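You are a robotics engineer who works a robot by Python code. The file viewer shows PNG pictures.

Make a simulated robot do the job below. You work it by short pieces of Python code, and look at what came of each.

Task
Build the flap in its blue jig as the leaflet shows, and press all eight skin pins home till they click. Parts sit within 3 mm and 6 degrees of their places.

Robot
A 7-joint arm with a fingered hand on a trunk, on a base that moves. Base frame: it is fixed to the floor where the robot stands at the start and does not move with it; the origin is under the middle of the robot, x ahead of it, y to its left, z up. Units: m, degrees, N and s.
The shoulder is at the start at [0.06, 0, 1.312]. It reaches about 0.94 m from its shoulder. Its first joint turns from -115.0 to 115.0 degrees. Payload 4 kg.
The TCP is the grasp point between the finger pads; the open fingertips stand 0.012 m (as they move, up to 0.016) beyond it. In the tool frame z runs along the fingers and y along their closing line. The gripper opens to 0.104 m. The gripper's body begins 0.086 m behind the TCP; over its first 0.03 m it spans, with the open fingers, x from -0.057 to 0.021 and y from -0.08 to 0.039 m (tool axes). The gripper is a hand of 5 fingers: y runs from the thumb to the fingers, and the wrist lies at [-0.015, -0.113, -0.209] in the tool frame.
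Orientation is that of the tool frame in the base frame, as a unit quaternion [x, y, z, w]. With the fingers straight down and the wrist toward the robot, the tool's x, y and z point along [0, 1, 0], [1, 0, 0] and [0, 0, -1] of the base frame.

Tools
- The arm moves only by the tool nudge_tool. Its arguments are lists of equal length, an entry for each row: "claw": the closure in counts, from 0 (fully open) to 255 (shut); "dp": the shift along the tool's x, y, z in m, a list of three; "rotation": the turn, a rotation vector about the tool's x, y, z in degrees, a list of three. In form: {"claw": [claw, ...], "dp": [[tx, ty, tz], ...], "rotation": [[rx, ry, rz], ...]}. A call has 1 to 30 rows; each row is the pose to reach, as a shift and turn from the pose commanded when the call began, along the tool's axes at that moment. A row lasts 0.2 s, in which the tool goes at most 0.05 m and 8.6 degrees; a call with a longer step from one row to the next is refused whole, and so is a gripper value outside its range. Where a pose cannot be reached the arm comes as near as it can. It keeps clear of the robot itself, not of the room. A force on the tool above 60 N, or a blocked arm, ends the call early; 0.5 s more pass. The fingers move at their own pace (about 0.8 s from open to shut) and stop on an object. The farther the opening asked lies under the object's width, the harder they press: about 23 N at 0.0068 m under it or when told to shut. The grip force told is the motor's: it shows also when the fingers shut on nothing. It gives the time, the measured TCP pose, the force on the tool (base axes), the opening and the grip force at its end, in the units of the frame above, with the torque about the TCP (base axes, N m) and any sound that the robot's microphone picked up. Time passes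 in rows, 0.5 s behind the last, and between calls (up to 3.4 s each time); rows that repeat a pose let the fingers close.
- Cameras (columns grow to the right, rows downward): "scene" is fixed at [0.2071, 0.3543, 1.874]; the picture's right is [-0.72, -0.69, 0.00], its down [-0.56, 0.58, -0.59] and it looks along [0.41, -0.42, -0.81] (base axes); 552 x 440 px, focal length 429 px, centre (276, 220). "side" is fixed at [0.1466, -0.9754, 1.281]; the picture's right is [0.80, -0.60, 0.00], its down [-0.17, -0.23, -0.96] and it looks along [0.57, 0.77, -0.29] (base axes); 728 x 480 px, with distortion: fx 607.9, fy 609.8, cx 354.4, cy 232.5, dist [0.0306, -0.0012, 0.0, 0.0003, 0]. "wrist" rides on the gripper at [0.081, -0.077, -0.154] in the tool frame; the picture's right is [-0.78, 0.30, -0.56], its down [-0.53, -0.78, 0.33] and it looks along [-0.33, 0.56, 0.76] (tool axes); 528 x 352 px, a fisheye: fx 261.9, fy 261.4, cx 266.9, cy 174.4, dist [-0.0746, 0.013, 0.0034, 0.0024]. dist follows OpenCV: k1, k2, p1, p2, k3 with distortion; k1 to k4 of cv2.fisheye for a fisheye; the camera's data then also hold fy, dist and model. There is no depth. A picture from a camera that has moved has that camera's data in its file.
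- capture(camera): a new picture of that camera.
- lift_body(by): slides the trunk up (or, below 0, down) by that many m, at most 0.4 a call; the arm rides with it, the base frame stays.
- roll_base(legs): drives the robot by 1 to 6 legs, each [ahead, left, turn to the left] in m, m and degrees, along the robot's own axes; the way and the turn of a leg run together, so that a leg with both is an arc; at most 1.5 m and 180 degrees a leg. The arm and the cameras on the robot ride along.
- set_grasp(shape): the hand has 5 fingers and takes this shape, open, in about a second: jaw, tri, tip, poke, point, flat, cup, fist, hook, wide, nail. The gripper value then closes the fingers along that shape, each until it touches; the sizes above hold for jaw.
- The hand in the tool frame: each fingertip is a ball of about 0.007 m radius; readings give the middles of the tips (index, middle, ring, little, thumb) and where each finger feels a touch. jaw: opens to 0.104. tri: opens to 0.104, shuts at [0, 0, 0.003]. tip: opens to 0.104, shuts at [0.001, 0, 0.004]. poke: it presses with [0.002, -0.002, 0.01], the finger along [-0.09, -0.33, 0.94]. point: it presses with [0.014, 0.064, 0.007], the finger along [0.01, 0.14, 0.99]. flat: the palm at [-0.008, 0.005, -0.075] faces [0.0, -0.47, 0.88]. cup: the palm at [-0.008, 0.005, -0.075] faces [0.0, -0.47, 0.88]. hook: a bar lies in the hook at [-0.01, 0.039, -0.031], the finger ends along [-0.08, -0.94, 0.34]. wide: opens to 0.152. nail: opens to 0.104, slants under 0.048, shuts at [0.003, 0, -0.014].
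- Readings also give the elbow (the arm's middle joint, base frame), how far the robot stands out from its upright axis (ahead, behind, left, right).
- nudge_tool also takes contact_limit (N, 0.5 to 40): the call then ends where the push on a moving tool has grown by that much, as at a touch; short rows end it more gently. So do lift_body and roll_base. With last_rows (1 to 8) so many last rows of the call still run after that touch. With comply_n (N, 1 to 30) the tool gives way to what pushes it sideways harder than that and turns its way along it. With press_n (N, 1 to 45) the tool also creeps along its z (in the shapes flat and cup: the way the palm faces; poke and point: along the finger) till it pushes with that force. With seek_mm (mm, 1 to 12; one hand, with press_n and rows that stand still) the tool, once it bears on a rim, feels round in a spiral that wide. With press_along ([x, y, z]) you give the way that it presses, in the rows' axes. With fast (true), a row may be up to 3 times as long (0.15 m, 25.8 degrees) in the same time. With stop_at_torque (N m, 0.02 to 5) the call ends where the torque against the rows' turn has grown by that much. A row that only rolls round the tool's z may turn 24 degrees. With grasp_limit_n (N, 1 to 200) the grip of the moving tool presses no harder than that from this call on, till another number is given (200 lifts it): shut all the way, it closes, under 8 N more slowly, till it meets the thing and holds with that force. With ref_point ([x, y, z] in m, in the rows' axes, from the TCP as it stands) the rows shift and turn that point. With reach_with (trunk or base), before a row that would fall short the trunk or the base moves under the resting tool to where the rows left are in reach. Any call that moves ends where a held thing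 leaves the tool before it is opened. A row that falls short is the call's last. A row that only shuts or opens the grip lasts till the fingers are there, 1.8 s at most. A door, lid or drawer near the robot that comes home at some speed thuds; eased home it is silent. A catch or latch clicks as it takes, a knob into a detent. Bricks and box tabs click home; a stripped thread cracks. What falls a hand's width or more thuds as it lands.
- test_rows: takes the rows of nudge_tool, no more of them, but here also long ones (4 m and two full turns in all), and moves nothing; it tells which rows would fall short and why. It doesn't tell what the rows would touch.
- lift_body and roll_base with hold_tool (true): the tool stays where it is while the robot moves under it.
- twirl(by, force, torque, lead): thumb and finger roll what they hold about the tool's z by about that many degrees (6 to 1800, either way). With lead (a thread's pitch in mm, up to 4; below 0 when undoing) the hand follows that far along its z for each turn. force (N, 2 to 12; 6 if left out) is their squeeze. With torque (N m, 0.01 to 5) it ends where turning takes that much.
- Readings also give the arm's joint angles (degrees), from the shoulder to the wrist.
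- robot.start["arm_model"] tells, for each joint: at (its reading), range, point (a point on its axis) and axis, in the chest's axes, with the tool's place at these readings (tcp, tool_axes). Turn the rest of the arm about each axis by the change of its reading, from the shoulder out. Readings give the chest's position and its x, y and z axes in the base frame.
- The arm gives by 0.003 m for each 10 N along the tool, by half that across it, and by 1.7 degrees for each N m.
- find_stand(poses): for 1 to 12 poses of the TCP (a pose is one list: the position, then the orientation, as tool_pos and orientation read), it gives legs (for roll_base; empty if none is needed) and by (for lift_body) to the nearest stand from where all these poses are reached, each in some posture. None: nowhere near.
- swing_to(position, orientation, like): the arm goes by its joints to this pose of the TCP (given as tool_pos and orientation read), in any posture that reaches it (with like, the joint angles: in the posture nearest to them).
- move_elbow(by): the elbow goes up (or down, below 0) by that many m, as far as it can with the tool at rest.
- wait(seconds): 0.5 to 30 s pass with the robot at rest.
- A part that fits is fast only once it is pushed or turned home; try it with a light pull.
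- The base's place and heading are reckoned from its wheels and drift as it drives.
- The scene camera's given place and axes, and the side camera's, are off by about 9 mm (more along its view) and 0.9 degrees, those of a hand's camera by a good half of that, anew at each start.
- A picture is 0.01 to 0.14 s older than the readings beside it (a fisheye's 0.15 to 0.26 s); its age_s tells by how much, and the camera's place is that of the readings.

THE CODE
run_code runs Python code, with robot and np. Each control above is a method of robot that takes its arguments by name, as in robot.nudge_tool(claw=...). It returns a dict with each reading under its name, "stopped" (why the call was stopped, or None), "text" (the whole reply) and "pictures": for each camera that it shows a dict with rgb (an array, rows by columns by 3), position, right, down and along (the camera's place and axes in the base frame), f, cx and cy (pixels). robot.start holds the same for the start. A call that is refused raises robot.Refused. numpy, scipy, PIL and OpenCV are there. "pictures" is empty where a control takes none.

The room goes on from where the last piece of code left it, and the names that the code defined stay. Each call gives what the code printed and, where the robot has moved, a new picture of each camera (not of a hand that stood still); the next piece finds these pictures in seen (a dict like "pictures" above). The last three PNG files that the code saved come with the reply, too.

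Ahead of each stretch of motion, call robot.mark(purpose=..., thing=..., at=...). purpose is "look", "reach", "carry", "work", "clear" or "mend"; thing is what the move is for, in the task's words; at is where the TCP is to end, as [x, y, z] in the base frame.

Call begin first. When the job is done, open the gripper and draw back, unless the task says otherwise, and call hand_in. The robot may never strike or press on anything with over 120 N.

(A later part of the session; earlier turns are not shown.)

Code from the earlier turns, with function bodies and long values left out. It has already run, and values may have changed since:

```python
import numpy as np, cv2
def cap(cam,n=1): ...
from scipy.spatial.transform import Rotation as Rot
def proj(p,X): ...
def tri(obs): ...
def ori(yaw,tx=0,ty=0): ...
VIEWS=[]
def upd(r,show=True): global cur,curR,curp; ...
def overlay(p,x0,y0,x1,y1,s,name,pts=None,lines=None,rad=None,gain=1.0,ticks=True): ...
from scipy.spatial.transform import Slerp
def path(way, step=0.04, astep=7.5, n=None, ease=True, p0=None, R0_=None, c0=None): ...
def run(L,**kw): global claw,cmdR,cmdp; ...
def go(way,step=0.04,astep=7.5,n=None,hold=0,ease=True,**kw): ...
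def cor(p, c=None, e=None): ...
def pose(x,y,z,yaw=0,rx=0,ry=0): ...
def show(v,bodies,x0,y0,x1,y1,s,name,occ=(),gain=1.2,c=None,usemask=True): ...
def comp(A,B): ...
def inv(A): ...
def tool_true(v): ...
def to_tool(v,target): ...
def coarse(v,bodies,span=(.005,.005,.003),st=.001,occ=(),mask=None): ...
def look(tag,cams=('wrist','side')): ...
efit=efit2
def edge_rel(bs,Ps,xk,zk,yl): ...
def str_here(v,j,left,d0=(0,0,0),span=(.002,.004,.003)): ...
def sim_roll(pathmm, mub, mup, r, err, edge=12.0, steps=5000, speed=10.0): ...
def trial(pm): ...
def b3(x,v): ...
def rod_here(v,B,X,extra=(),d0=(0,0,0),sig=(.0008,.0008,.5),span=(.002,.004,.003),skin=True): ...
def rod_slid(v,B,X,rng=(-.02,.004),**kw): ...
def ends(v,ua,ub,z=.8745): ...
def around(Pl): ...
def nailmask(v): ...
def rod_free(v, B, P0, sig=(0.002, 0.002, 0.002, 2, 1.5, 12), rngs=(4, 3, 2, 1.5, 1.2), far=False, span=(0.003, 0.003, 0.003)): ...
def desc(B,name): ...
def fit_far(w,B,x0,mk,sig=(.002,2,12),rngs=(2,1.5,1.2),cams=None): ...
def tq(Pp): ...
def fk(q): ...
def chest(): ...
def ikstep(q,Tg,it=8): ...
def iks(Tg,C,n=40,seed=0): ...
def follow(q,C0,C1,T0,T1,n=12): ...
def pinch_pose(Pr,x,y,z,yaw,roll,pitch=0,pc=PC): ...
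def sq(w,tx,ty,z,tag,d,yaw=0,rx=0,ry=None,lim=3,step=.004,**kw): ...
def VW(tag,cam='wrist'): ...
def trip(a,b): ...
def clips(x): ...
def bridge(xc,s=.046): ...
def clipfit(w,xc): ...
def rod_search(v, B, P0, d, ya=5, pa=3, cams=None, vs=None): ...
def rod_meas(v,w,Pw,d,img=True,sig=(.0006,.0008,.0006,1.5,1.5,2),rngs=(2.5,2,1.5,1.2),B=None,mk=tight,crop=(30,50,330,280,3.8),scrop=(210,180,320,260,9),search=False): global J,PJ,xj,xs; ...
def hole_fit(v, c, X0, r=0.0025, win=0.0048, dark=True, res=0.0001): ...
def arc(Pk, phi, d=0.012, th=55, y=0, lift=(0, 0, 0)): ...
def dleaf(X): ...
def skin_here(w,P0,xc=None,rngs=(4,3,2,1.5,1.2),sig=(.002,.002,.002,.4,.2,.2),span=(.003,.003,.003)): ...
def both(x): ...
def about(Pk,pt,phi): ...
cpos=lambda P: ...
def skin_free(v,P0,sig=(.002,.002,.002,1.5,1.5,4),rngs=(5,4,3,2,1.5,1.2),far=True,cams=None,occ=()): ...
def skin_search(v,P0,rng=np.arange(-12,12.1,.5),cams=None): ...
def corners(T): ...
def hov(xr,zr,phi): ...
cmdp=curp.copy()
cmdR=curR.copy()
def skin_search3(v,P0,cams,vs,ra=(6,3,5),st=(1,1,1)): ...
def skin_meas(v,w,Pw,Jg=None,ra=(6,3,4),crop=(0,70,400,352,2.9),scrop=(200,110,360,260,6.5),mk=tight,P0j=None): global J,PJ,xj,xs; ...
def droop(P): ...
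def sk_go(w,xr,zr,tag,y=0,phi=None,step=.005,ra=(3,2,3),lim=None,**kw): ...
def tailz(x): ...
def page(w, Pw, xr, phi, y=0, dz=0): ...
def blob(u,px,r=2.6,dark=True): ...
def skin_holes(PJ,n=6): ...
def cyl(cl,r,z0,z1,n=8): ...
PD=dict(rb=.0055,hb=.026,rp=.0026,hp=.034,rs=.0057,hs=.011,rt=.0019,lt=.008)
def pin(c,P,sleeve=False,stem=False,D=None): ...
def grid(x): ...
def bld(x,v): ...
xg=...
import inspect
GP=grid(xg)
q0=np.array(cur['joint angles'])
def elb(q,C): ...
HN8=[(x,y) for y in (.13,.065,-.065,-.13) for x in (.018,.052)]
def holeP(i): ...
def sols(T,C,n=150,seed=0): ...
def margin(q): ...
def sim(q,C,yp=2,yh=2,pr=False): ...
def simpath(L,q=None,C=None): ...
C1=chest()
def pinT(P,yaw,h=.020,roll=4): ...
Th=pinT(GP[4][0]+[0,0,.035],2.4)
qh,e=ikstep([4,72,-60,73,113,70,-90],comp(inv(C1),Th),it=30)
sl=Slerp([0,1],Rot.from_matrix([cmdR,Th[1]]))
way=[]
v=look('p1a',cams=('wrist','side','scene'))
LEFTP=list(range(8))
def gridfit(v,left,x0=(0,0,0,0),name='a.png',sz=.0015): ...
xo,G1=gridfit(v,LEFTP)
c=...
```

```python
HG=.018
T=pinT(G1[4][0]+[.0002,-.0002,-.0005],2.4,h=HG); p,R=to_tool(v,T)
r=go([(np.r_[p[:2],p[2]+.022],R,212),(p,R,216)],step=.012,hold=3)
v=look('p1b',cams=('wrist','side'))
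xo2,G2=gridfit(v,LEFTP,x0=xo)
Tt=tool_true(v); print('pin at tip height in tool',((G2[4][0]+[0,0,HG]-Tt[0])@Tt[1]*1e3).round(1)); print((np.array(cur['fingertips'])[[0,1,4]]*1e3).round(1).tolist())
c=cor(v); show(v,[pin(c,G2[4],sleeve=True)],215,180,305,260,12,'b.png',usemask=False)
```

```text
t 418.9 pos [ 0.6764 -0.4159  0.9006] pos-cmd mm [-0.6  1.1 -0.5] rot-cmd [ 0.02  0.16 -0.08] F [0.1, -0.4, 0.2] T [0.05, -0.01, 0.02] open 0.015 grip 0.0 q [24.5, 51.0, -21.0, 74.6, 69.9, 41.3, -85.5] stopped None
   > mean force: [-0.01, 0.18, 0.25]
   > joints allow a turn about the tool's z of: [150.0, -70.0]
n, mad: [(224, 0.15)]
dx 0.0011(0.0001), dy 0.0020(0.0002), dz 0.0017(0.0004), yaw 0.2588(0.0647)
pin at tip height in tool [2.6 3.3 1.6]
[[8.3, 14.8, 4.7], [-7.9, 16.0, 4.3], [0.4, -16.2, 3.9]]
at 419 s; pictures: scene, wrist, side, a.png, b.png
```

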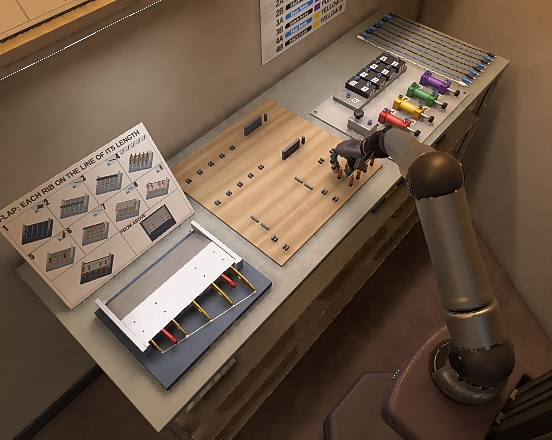

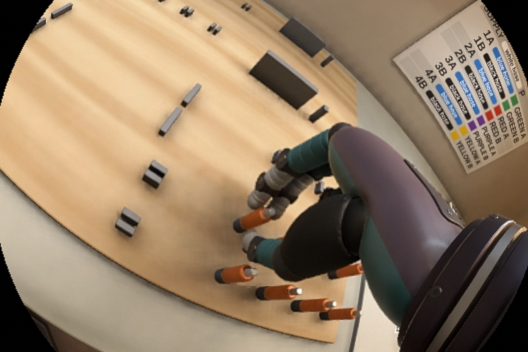

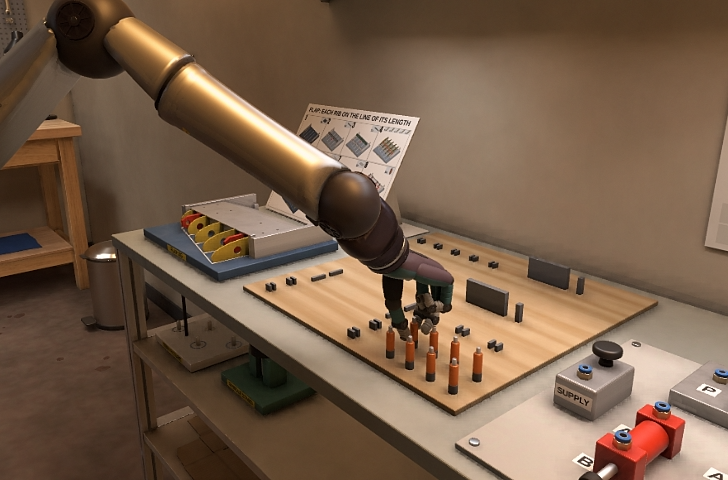

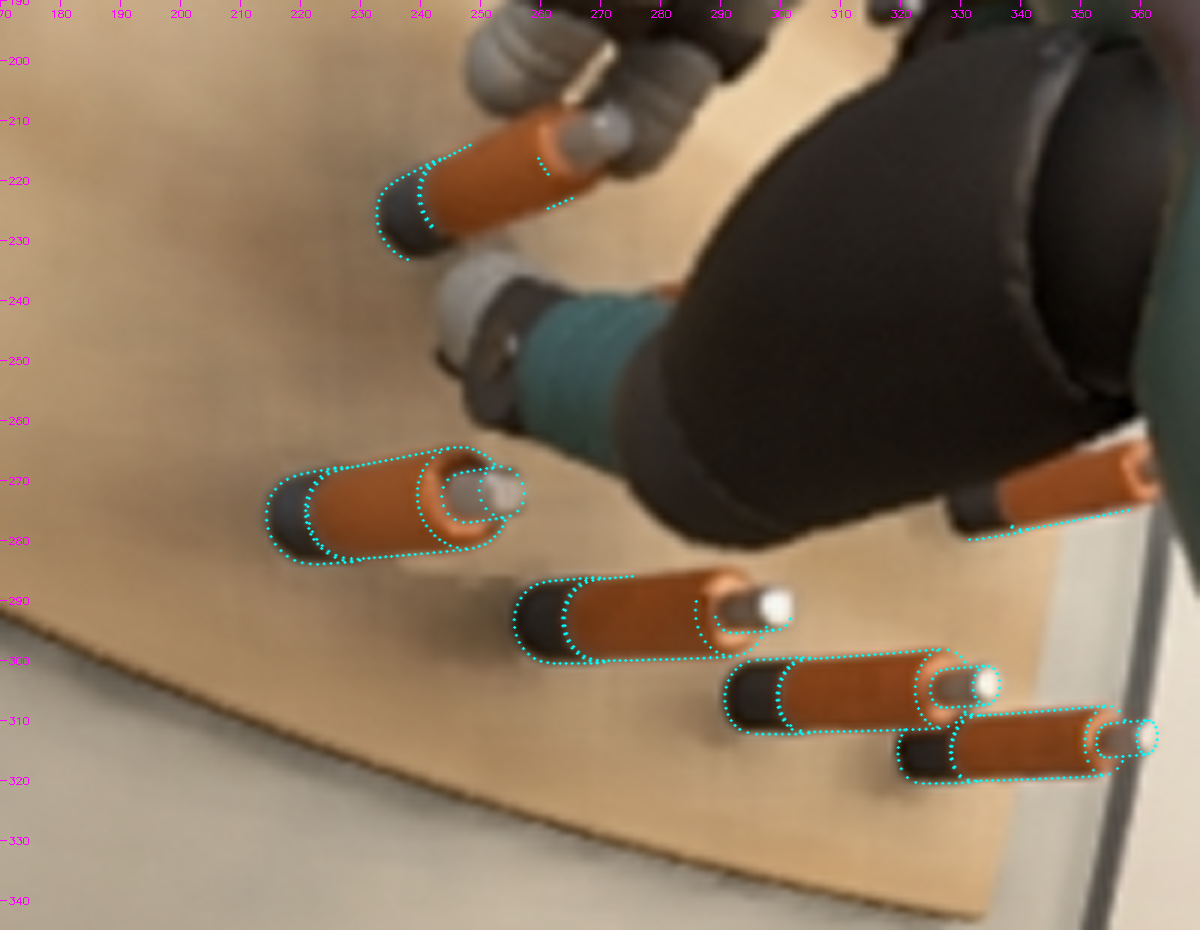

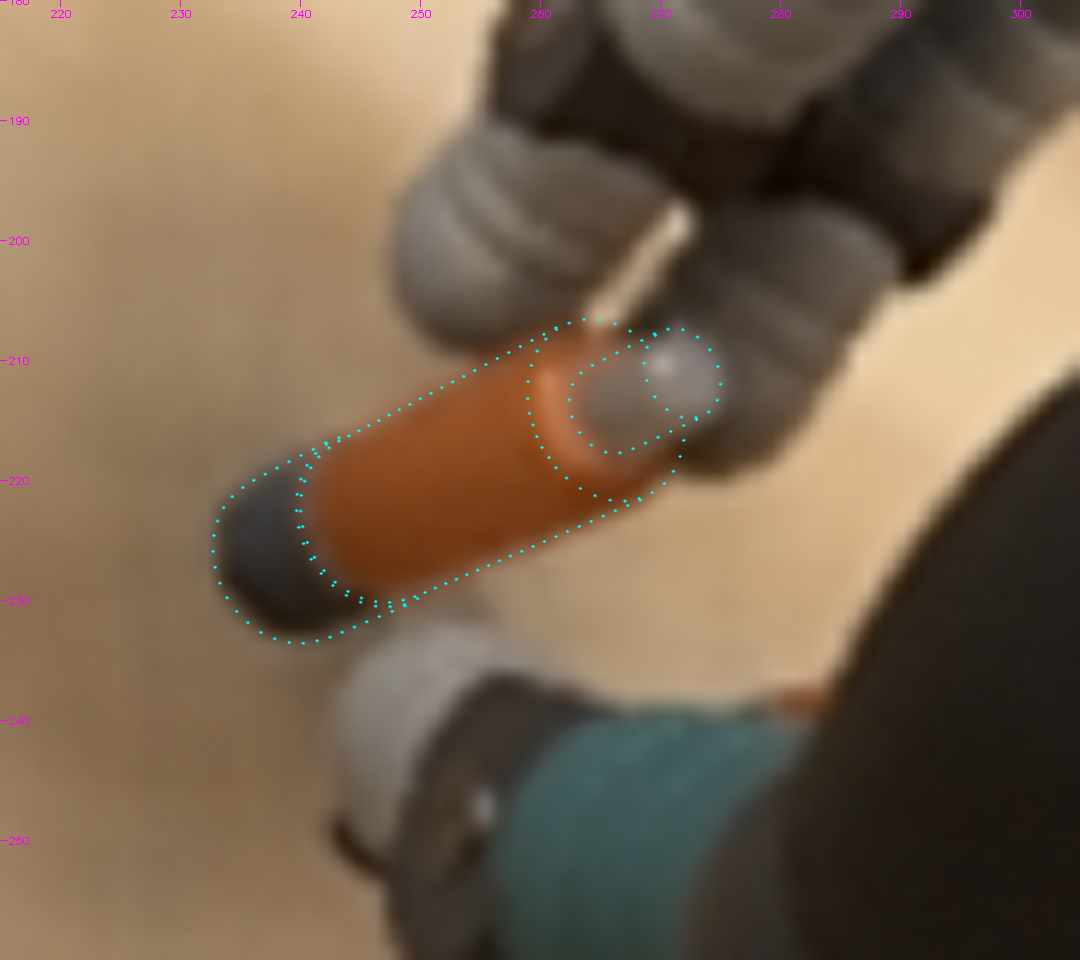

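```python
p=cmdp+cmdR@np.array([.0023,.0023,-.0007])
r=run([(p,cmdR,220),(p,cmdR,228),(p,cmdR,236),(p,cmdR,255),(p,cmdR,255),(p,cmdR,255)],grasp_limit_n=16)
v=look('p1c',cams=('wrist','side'))
print((np.array(cur['fingertips'])[[0,1,4]]*1e3).round(1).tolist())
xo3,G3=gridfit(v,LEFTP,x0=xo2)
Tt=tool_true(v); print('pin at tip height in tool',((G3[4][0]+[0,0,HG]-Tt[0])@Tt[1]*1e3).round(1))
c=cor(v); show(v,[pin(c,G3[4],sleeve=True)],215,180,305,260,12,'b.png',usemask=False)
```

```text
t 420.8 pos [ 0.6799 -0.4145  0.9017] pos-cmd mm [ 0.8  0.1 -0.3] rot-cmd [ 0.02  0.16 -0.08] F [1.0, 0.3, 0.4] T [0.02, 0.04, 0.0] open 0.0072 grip 15.4 q [24.3, 51.1, -21.0, 74.5, 69.7, 41.2, -85.2] stopped None
   > mean force: [-0.13, 0.24, 0.0]
   > touch: [[0.006, 0.0071, 0.0025], [-0.0053, 0.0049, 0.0017], -, -, [-0.0007, -0.0013, 0.0021]]
   > joints allow a turn about the tool's z of: [150.0, -70.0]
[[8.9, 9.7, 4.7], [-10.2, 7.0, 1.3], [0.1, -5.6, 0.6]]
n, mad: [(217, 0.15)]
dx 0.0002(0.0002), dy 0.0032(0.0002), dz 0.0013(0.0005), yaw 0.3389(0.0658)
pin at tip height in tool [0.6 1.2 1.3]
at 421 s; pictures: scene, wrist, side, a.png, b.png
```

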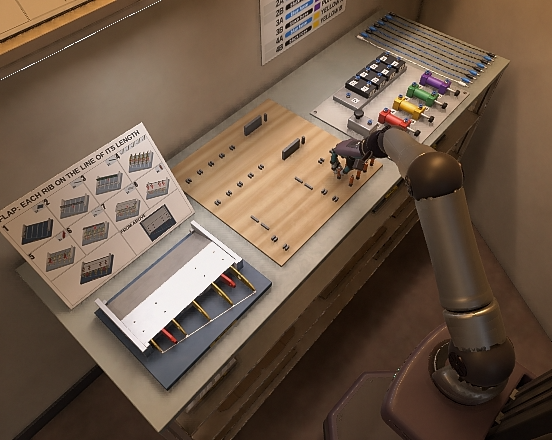

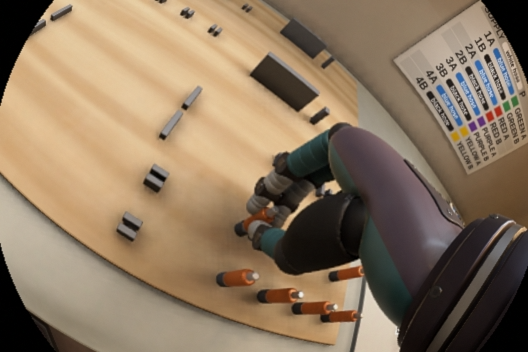

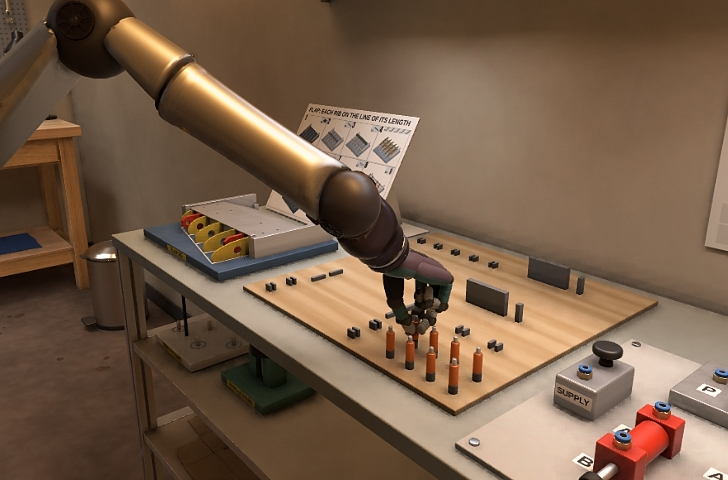

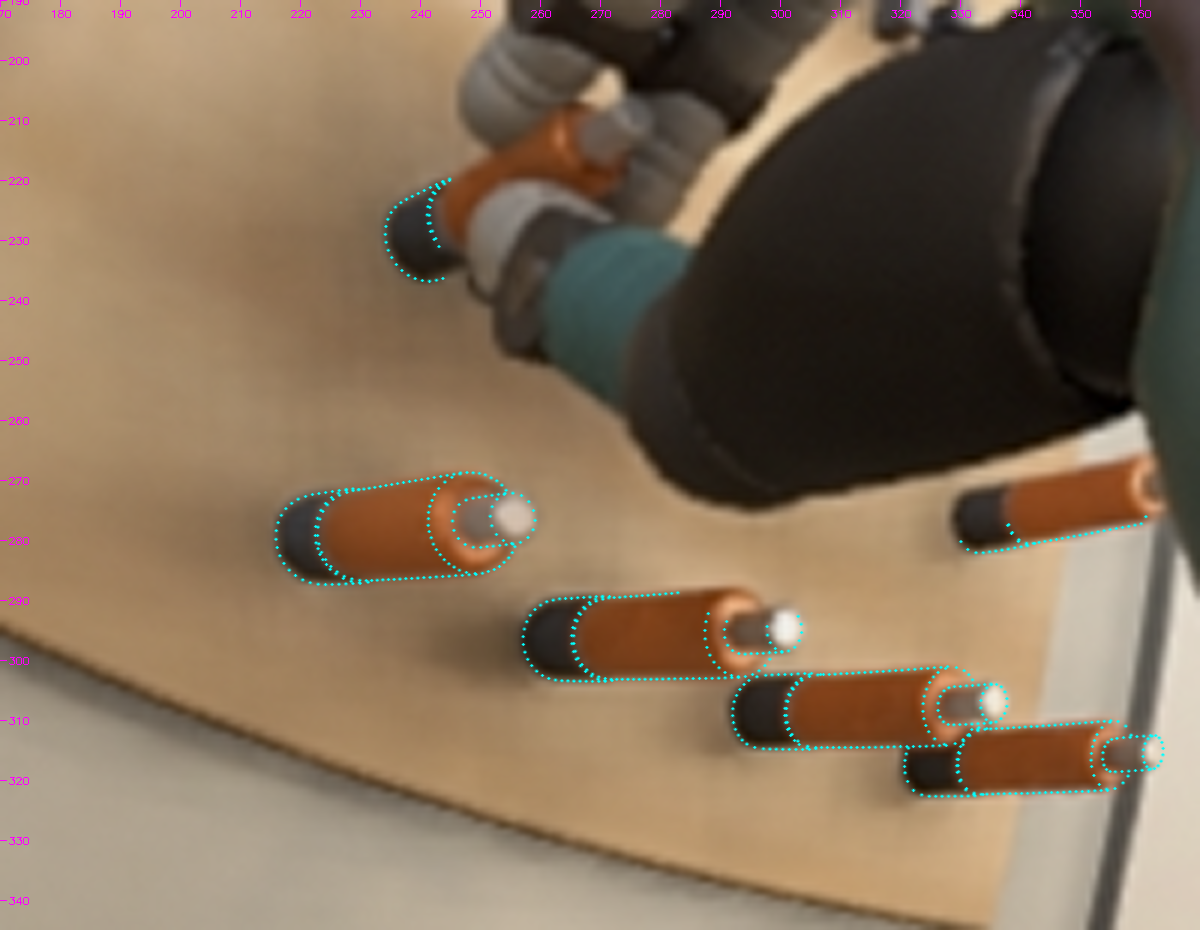

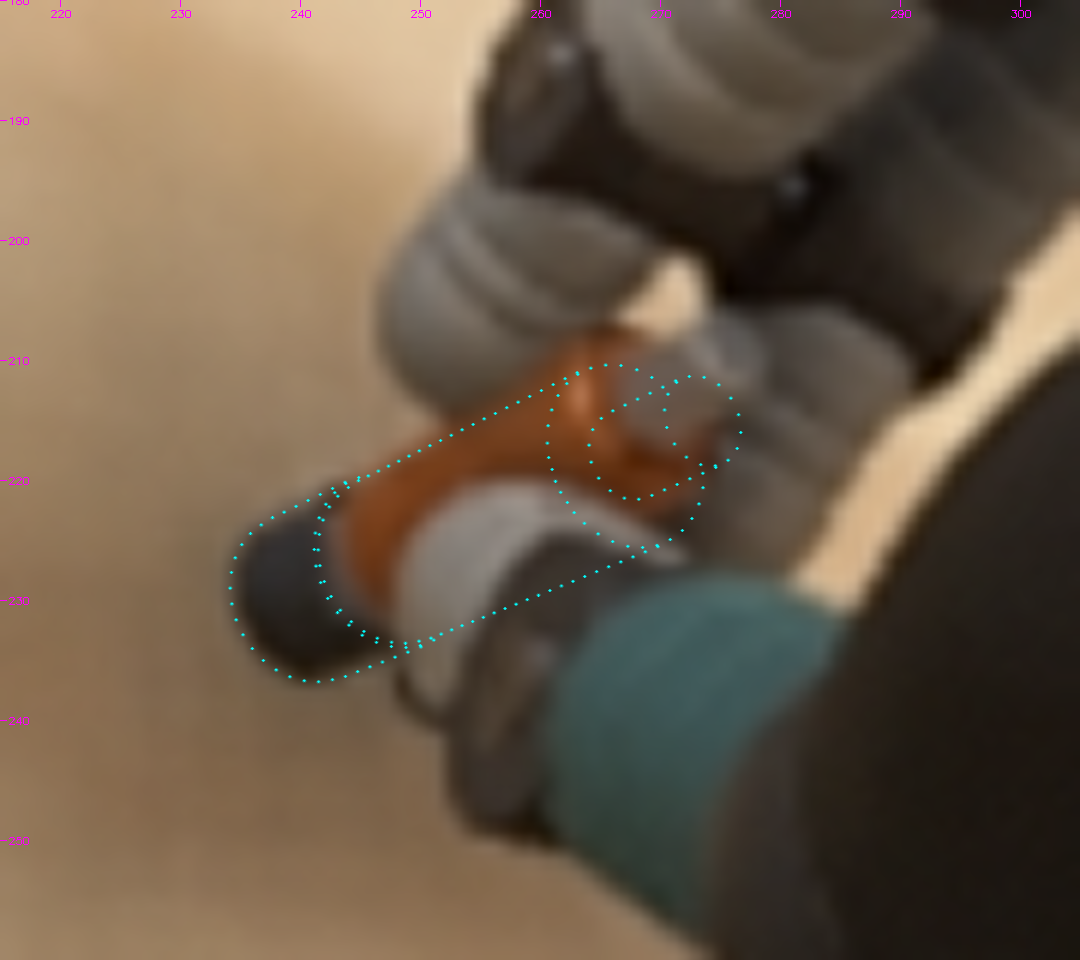

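```python
robot.mark(purpose='carry',thing='skin pin',at=[float(a) for a in holeP(0)+[0,0,.021]])
p=cmdp.copy()
r=go([(p+[0,0,.055],None,255)],step=.012,hold=2)
v=look('p1d',cams=('wrist','side'))
print((np.array(cur['fingertips'])[[0,1,4]]*1e3).round(1).tolist())
overlay(cor(v),215,180,305,260,12,'a.png')
u=VW('p1d','side'); m=proj(cor(u),curp)[0].astype(int); overlay(cor(u),m[0]-30,m[1]-25,m[0]+40,m[1]+45,14,'b.png',gain=1.3);
```

```text
t 422.9 pos [ 0.6794 -0.4157  0.9553] pos-cmd mm [ 0.3 -1.1 -1.7] rot-cmd [-0.07  0.24  0.08] F [-0.3, -0.8, 0.4] T [0.01, -0.01, -0.01] open 0.0028 grip 14.1 q [22.9, 46.8, -23.7, 72.5, 64.3, 45.5, -77.9] stopped None
   > mean force: [0.01, -0.35, 0.34]
   > touch: [[0.0063, 0.009, 0.0014], [-0.0055, 0.006, 0.0001], -, -, [-0.0008, 0.0007, 0.0025]]
   > joints allow a turn about the tool's z of: [150.0, -70.0]
[[10.4, 10.3, 5.1], [-10.3, 3.5, 1.0], [-0.6, -3.8, 0.5]]
at 423 s; pictures: scene, wrist, side, a.png, b.png
```

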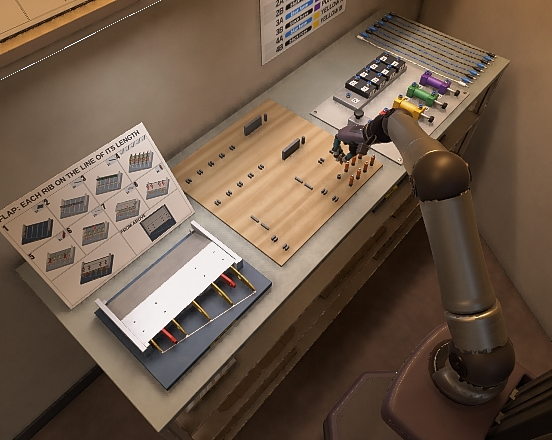

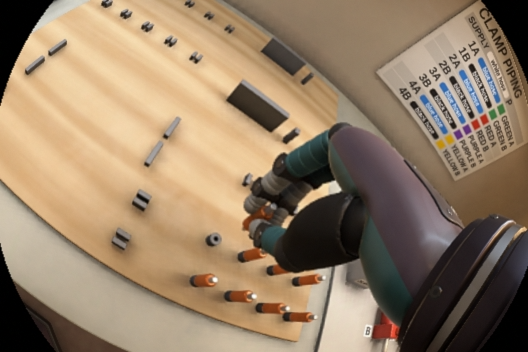

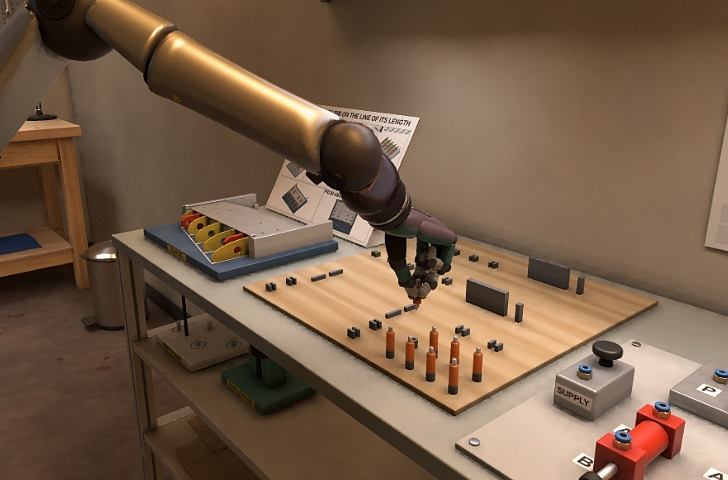

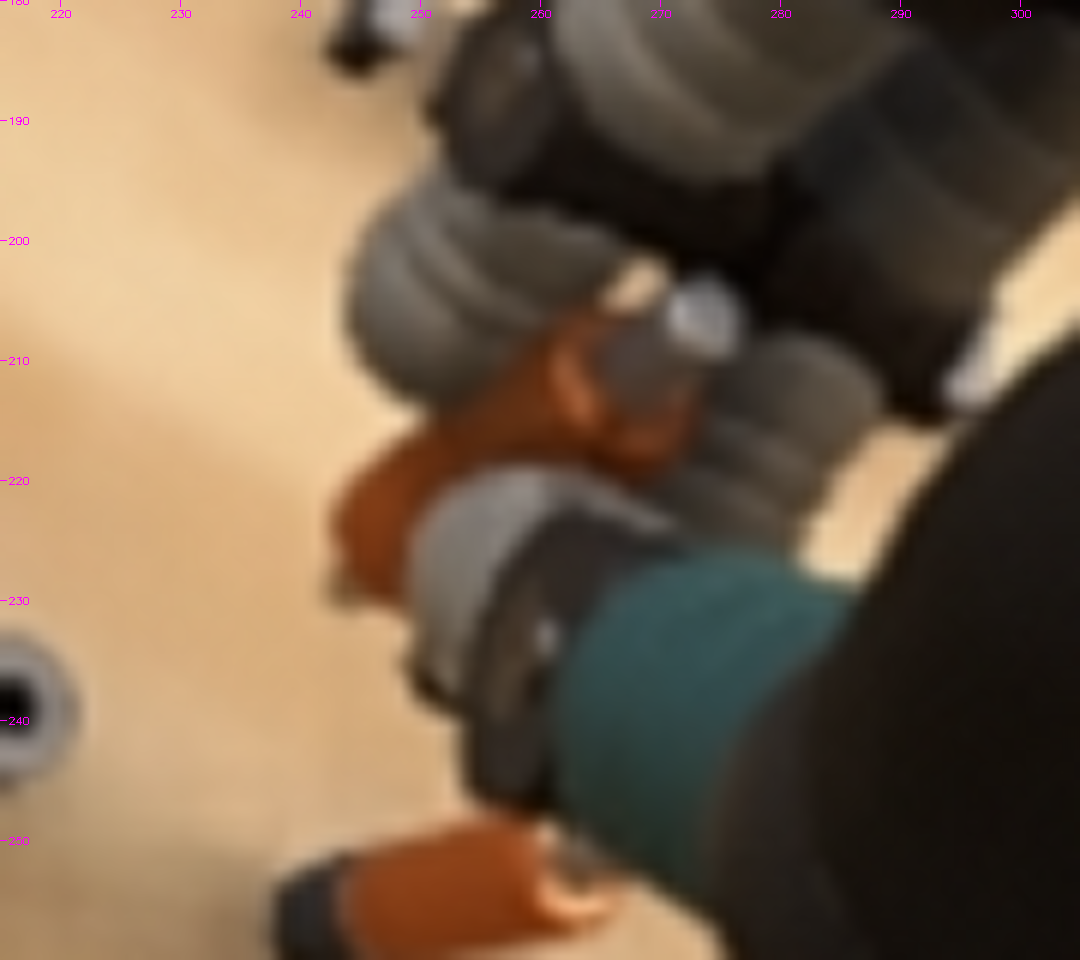

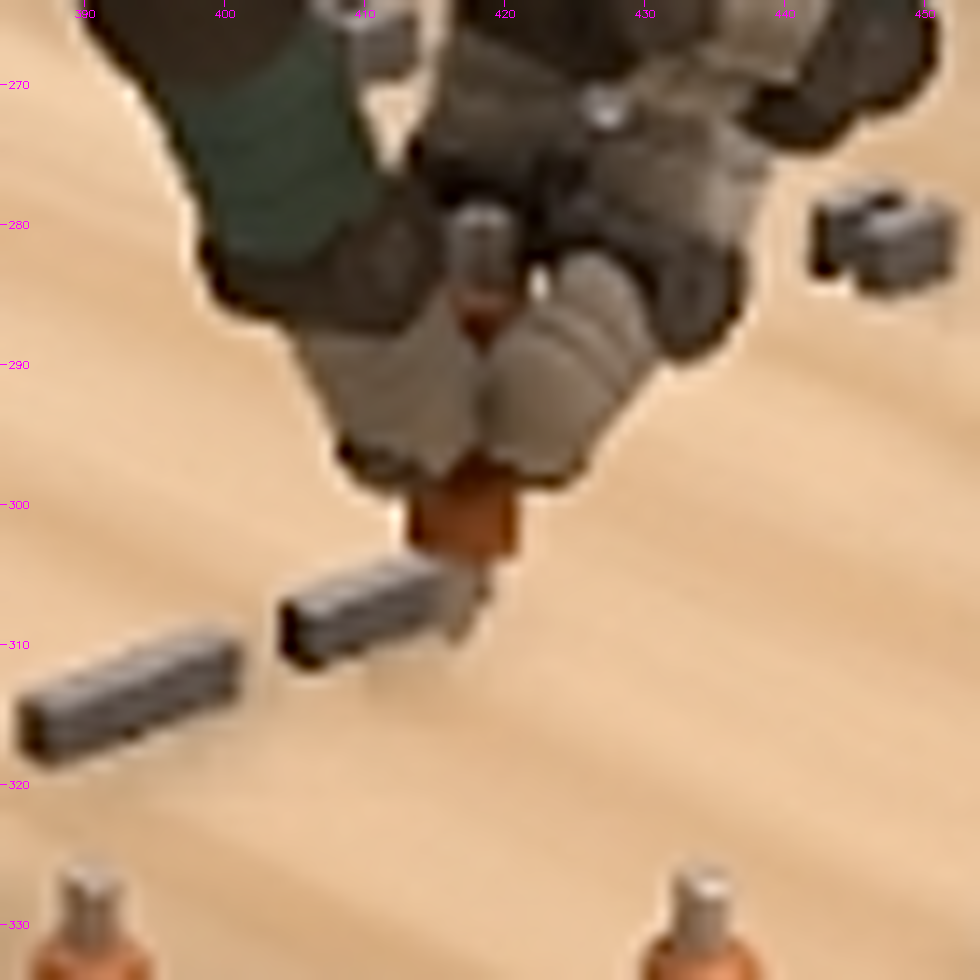

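```python
def tipmask(v,pads=(7.6,7.6,8.6)):
    # thumb (in front of the pin) only
    m=np.zeros(v['rgb'].shape[:2],np.uint8); return m
def pinP(x): return pose(x[0],x[1],x[2],0,x[3],x[4])
def polymask(v,polys,base=None):
    m=np.zeros(v['rgb'].shape[:2],np.uint8) if base is None else base.copy()
    for P in polys: cv2.fillPoly(m,[np.round(np.array(P)-.5).astype(np.int32)],1)
    return m
xo4,G4=gridfit(v,[0,1,2,3,5,6,7],x0=xo3)
u=VW('p1d','side'); Tt=tool_true(v)
# side camera offset from the standing pins
def sidefit(u,G,left,x0=(.001,-.004,-.001)):
    b=lambda x,w:[pin(cor(w),(G[i][0]+x[:3],G[i][1]),sleeve=True) for i in left]
    return efit([u],b,np.array(x0,float),[.002,.002,.002],names='sx sy sz',rngs=(2,1.5,1.2))
so=sidefit(u,G4,[0,1,2,3,5,6,7])
cs=dict(cor(u)); cs['position']=cs['position']-so; cw=cor(v)
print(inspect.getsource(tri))
for nm,pw,ps in (('top',(273.4,206.3),(418.4,279.4)),('tip',(243.6,229.0),(416.4,309.6))):
    X=tri([cw,cs],[pw,ps]); print(nm,X); 
```

```text
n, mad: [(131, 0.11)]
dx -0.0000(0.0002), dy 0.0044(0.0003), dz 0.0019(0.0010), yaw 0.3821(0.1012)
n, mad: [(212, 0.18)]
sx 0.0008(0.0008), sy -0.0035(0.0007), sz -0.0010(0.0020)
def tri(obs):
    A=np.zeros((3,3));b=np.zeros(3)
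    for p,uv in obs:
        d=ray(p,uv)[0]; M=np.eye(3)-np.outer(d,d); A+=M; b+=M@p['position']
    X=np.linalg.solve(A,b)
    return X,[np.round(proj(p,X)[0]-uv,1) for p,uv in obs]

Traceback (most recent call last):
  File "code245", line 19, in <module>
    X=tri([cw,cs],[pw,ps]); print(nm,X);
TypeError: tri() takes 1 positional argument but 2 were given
at 423 s; pictures: a.png
```

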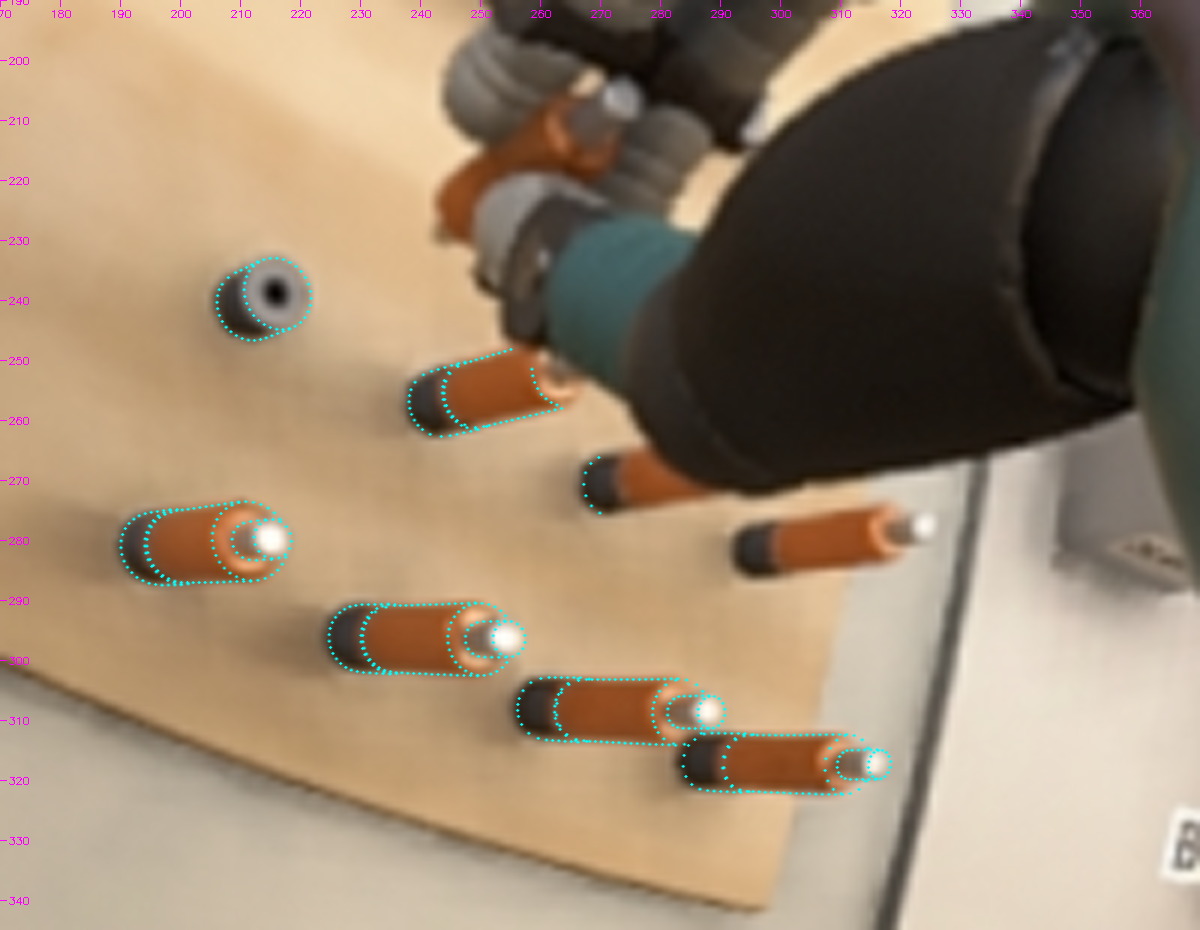

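```python
XX=[]
for nm,pw,ps in (('top',(273.4,206.3),(418.4,279.4)),('tip',(243.6,229.0),(416.4,309.6))):
    X,e=tri([(cw,pw),(cs,ps)]); XX.append(X); print(nm,X,e,'tool',((X-Tt[0])@Tt[1]*1e3).round(1))
d=XX[0]-XX[1]; print('len',np.linalg.norm(d),'tilt deg',np.degrees(d[:2]/d[2]))
ax=d/np.linalg.norm(d); B0=XX[0]-ax*.0336
x0=np.r_[B0,-np.degrees(ax[1]),np.degrees(ax[0])]
thumb=[(247.5,240),(248,228),(250.5,222),(255,219),(261,218),(267,219.5),(273,223),(290,225),(290,250),(250,250)]
v['mask']=polymask(v,[thumb]); 
u['mask']=polymask(u,[[(395,270),(414,270),(415.5,283),(421,283.5),(422,270),(440,270),(440,300),(395,300)],[(400,302),(415,302),(415,315),(400,315)]])
def b(x,w):
    P=pinP(x); c=cor(w)
    if w['cam']=='side': P=(P[0]+so,P[1])
    return [pin(c,P)]
xp=efit([v,u],b,x0,[.001,.001,.001,3,3],names='x y z rx ry',rngs=(1.5,1.2,1.0))
show(v,b(xp,v),215,180,305,260,12,'a.png'); m=proj(cor(u),curp)[0].astype(int); show(u,b(xp,u),m[0]-30,m[1]-25,m[0]+40,m[1]+45,14,'b.png',usemask=False)
P=pinP(xp); print('in tool: bottom',((P[0]-Tt[0])@Tt[1]*1e3).round(1),'axis',np.degrees(P[1][:,2]@Tt[1]).round(1),'tip est',((XX[1]-P[0])@P[1]*1e3).round(1))
```

```text
top [ 0.6862 -0.4124  0.9694] [array([-0.3,  0.3]), array([ 0.2, -0.1])] tool [  2.4   8.3 -13.3]
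tip [ 0.6811 -0.4158  0.927 ] [array([-0.3,  0.3]), array([ 0.2, -0.1])] tool [-0.7  0.1 28.6]
len 0.04284061742529253 tilt deg [6.9051 4.5837]
n, mad: [(31, 0.24), (3, 0.06)]
x 0.6819(0.0004), y -0.4152(0.0003), z 0.9363(0.0006), rx -4.9329(0.7319), ry 7.4282(0.9822)
in tool: bottom [-0.1  1.6 19.4] axis [  4.5  11.5 -55.9] tip est [ 0.4  0.2 -9.3]
at 423 s; pictures: a.png, b.png
```

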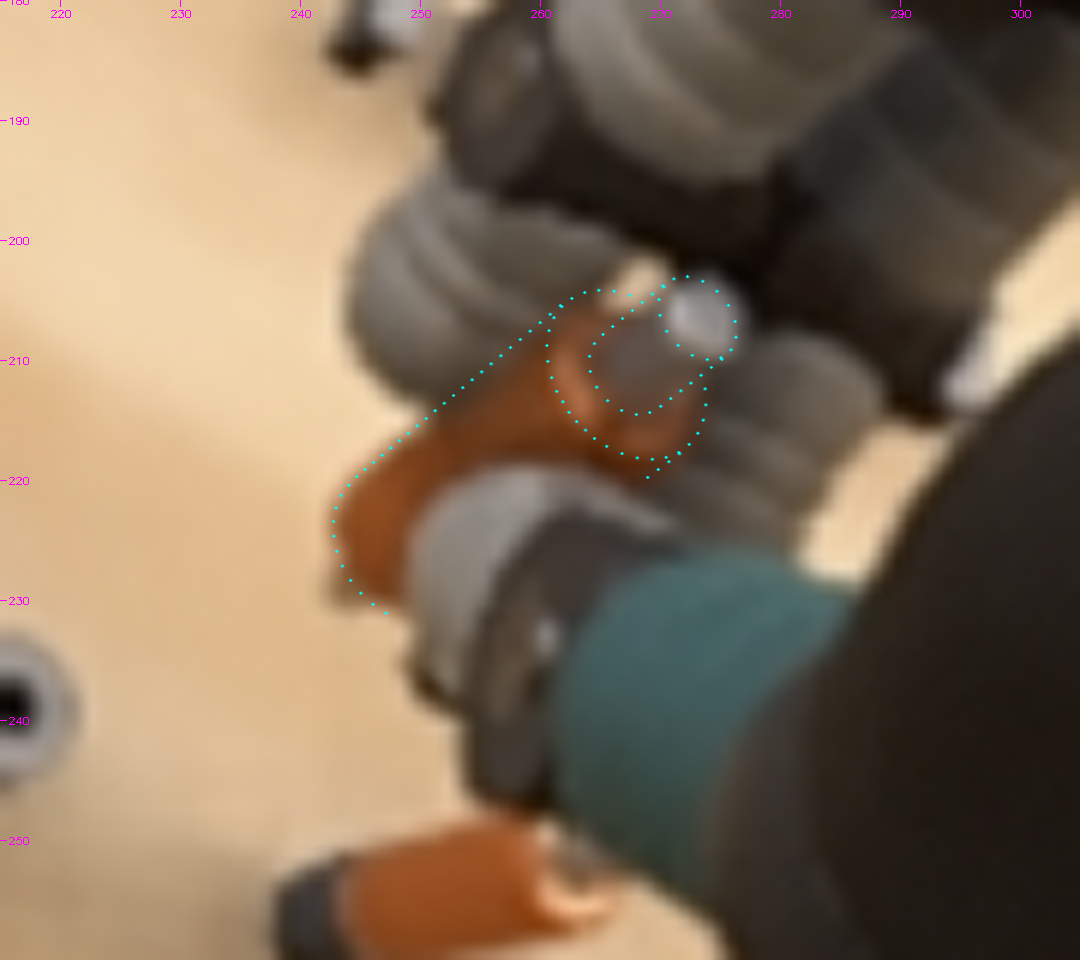

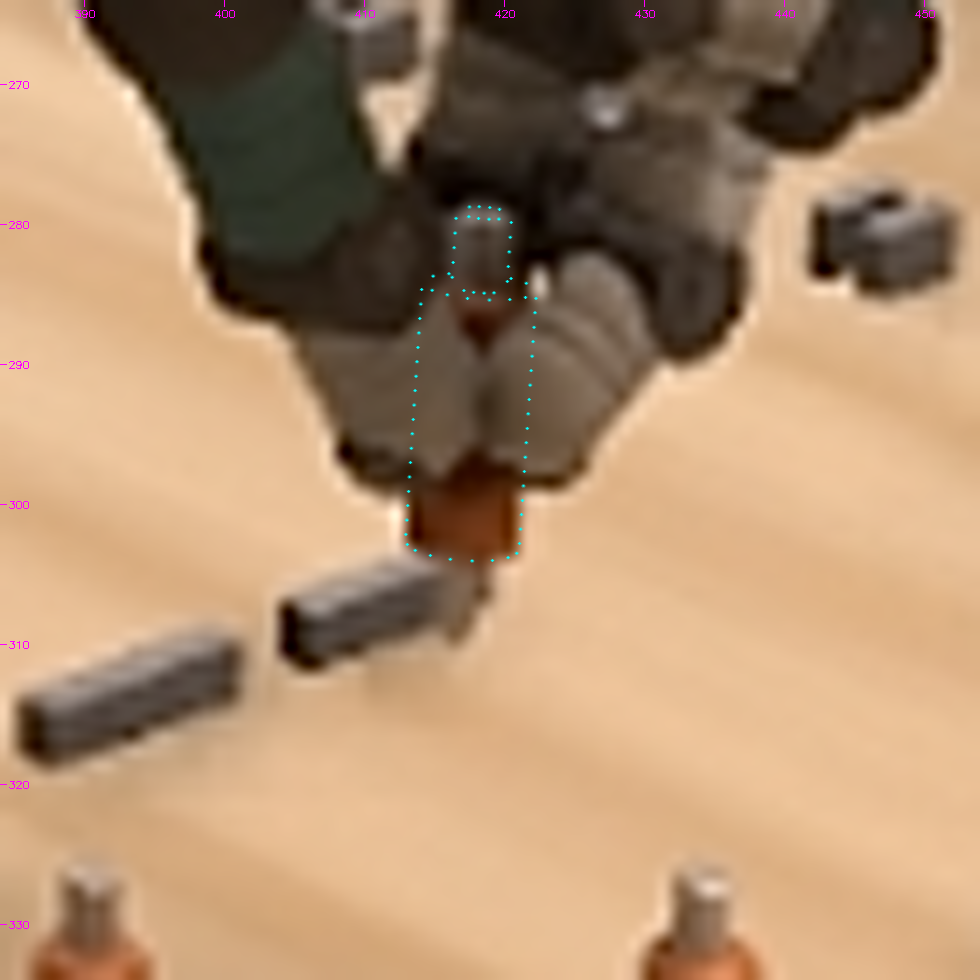

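```python
PD['lt']=.0095
JW=np.array([.670,.181,.882,2.4])
def holeW(i,Jx=None): return comp(pose(*(JW if Jx is None else Jx)),pose(HN8[i][0],HN8[i][1]+.0002,.0378))[0]
def upright(PT,yaw):
    # tool orientation near the given yaw in which the held pin (pose PT in the tool) is vertical
    R=ori(yaw); a=R@PT[1][:,2]; w=np.cross(a,[0,0,1]); return Rot.from_rotvec(w/np.linalg.norm(w)*np.arccos(a[2])).as_matrix()@R
PT=comp(inv(Tt),pinP(xp))
def over(PT,H,yaw,gap):
    R=upright(PT,yaw); return (H+[0,0,gap+PD['lt']]-R@PT[0],R)
Th=over(PT,holeW(0),32,.009)
sl=Slerp([0,1],Rot.from_matrix([cmdR,Th[1]]))
way=[(np.array([.682,-.33,.985]),sl(.12).as_matrix(),255),(np.array([.684,Th[0][1]-.07,.99]),sl(.9).as_matrix(),255),(Th[0],Th[1],255)]
L=path(way,step=.045); Q=simpath(L); print(len(L),Q[-1].round(),np.abs(Q[:,5]).min(),Q[:,7].max(),Th[0])
r=go(way,step=.045,hold=4,grasp_limit_n=9)
v=look('p1e',cams=('wrist','side'))
print((np.array(cur['fingertips'])[[0,1,4]]*1e3).round(1).tolist())
overlay(cor(v),205,180,305,260,11,'a.png')
u=VW('p1e','side'); m=proj(cor(u),curp)[0].astype(int); overlay(cor(u),m[0]-30,m[1]-25,m[0]+40,m[1]+45,14,'b.png',gain=1.3);
```

```text
19 [-45.  47. -20.  75.  54.  16. -39.   0.] 15.826152885904632 4.998955993400475e-13 [0.6786 0.3078 0.957 ]
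t 428.3 pos [0.677  0.3062 0.957 ] pos-cmd mm [-1.6 -1.6  0. ] rot-cmd [ 0.08  0.01 -0.28] F [0.0, 0.2, -0.5] T [-0.01, 0.0, 0.0] open 0.001 grip 8.8 q [-44.6, 46.2, -18.9, 75.9, 53.6, 15.3, -39.2] stopped None
   > mean force: [0.15, 0.15, -0.44]
   > touch: [[0.0069, 0.009, -0.0003], [-0.0038, 0.0109, -0.002], -, -, -]
   > joints allow a turn about the tool's z of: [100.0, -90.0]
[[7.4, 4.9, 3.3], [-8.6, 3.0, 2.0], [0.1, 0.4, 0.2]]
at 428 s; pictures: scene, wrist, side, a.png, b.png
```

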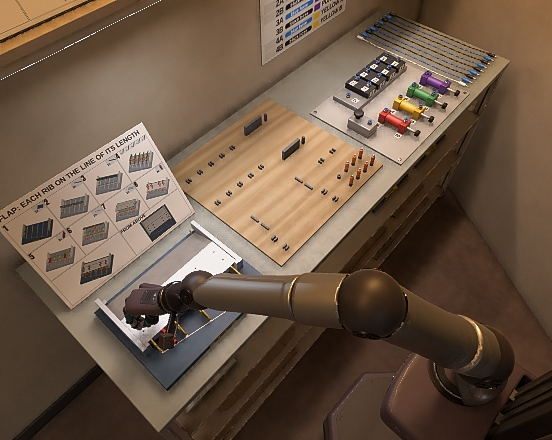

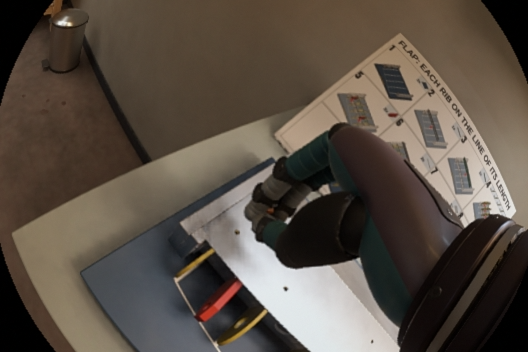

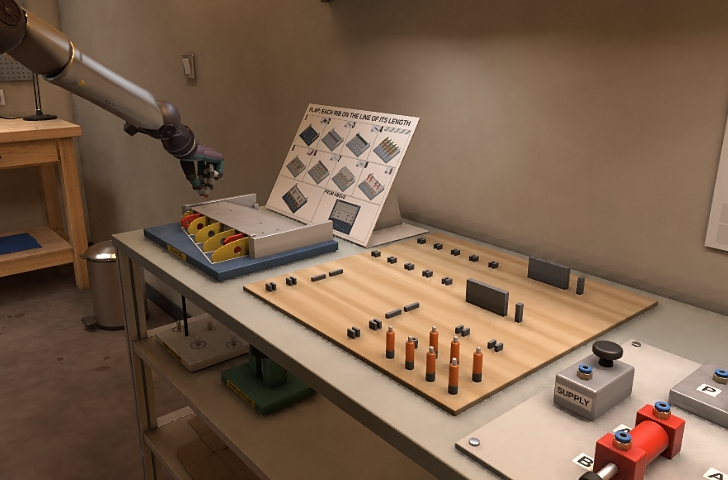

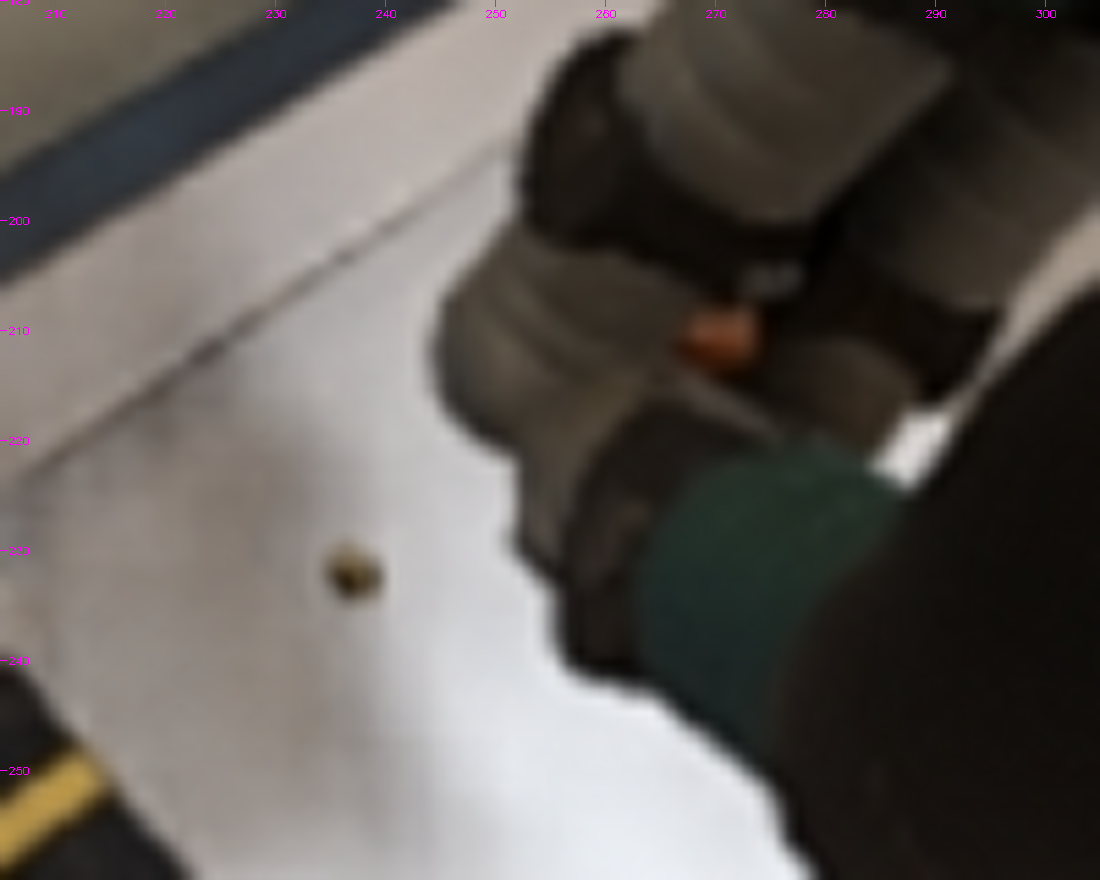

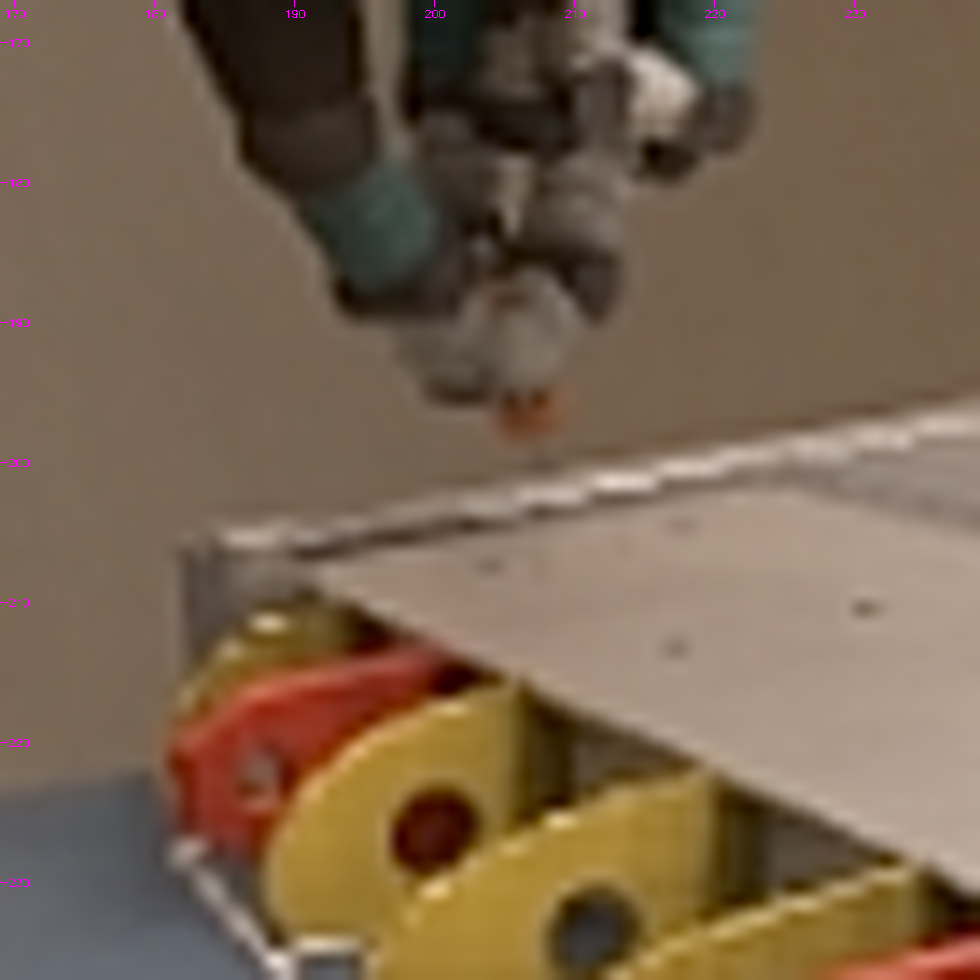

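```python
V={}
for cam in ('wrist','side','scene'):
    p=cap(cam,8); p['tp']=curp.copy(); p['tR']=curR.copy(); p['tag']='p1f'; p['cam']=cam; p['tips']=np.array(cur['fingertips']); p['q']=cur['joint angles']; VIEWS.append(p); V[cam]=p
def crop(u,m,w,h,s,name,lo=None,hi=None):
    im=u['rgb'][m[1]-h:m[1]+h,m[0]-w:m[0]+w].astype(np.float32)
    lo=np.percentile(im,1) if lo is None else lo; hi=np.percentile(im,99) if hi is None else hi
    q=dict(cor(u)); q['rgb']=np.clip((u['rgb'].astype(np.float32)-lo)/(hi-lo)*255,0,255).astype(np.uint8)
    return overlay(q,m[0]-w,m[1]-h,m[0]+w,m[1]+h,s,name)
crop(V['side'],(206,196),22,20,24,'a.png',lo=30,hi=150)
m=proj(cor(V['scene']),curp)[0].astype(int); crop(V['scene'],m,30,26,18,'b.png',lo=0,hi=200)
crop(V['wrist'],(265,212),35,30,15,'c.png',lo=0,hi=110);
print(np.abs(V['wrist']['rgb'].astype(int)-VW('p1e')['rgb'])[195:225,255:285].mean())
```

```text
0.4948148148148148
at 428 s; pictures: a.png, b.png, c.png
```

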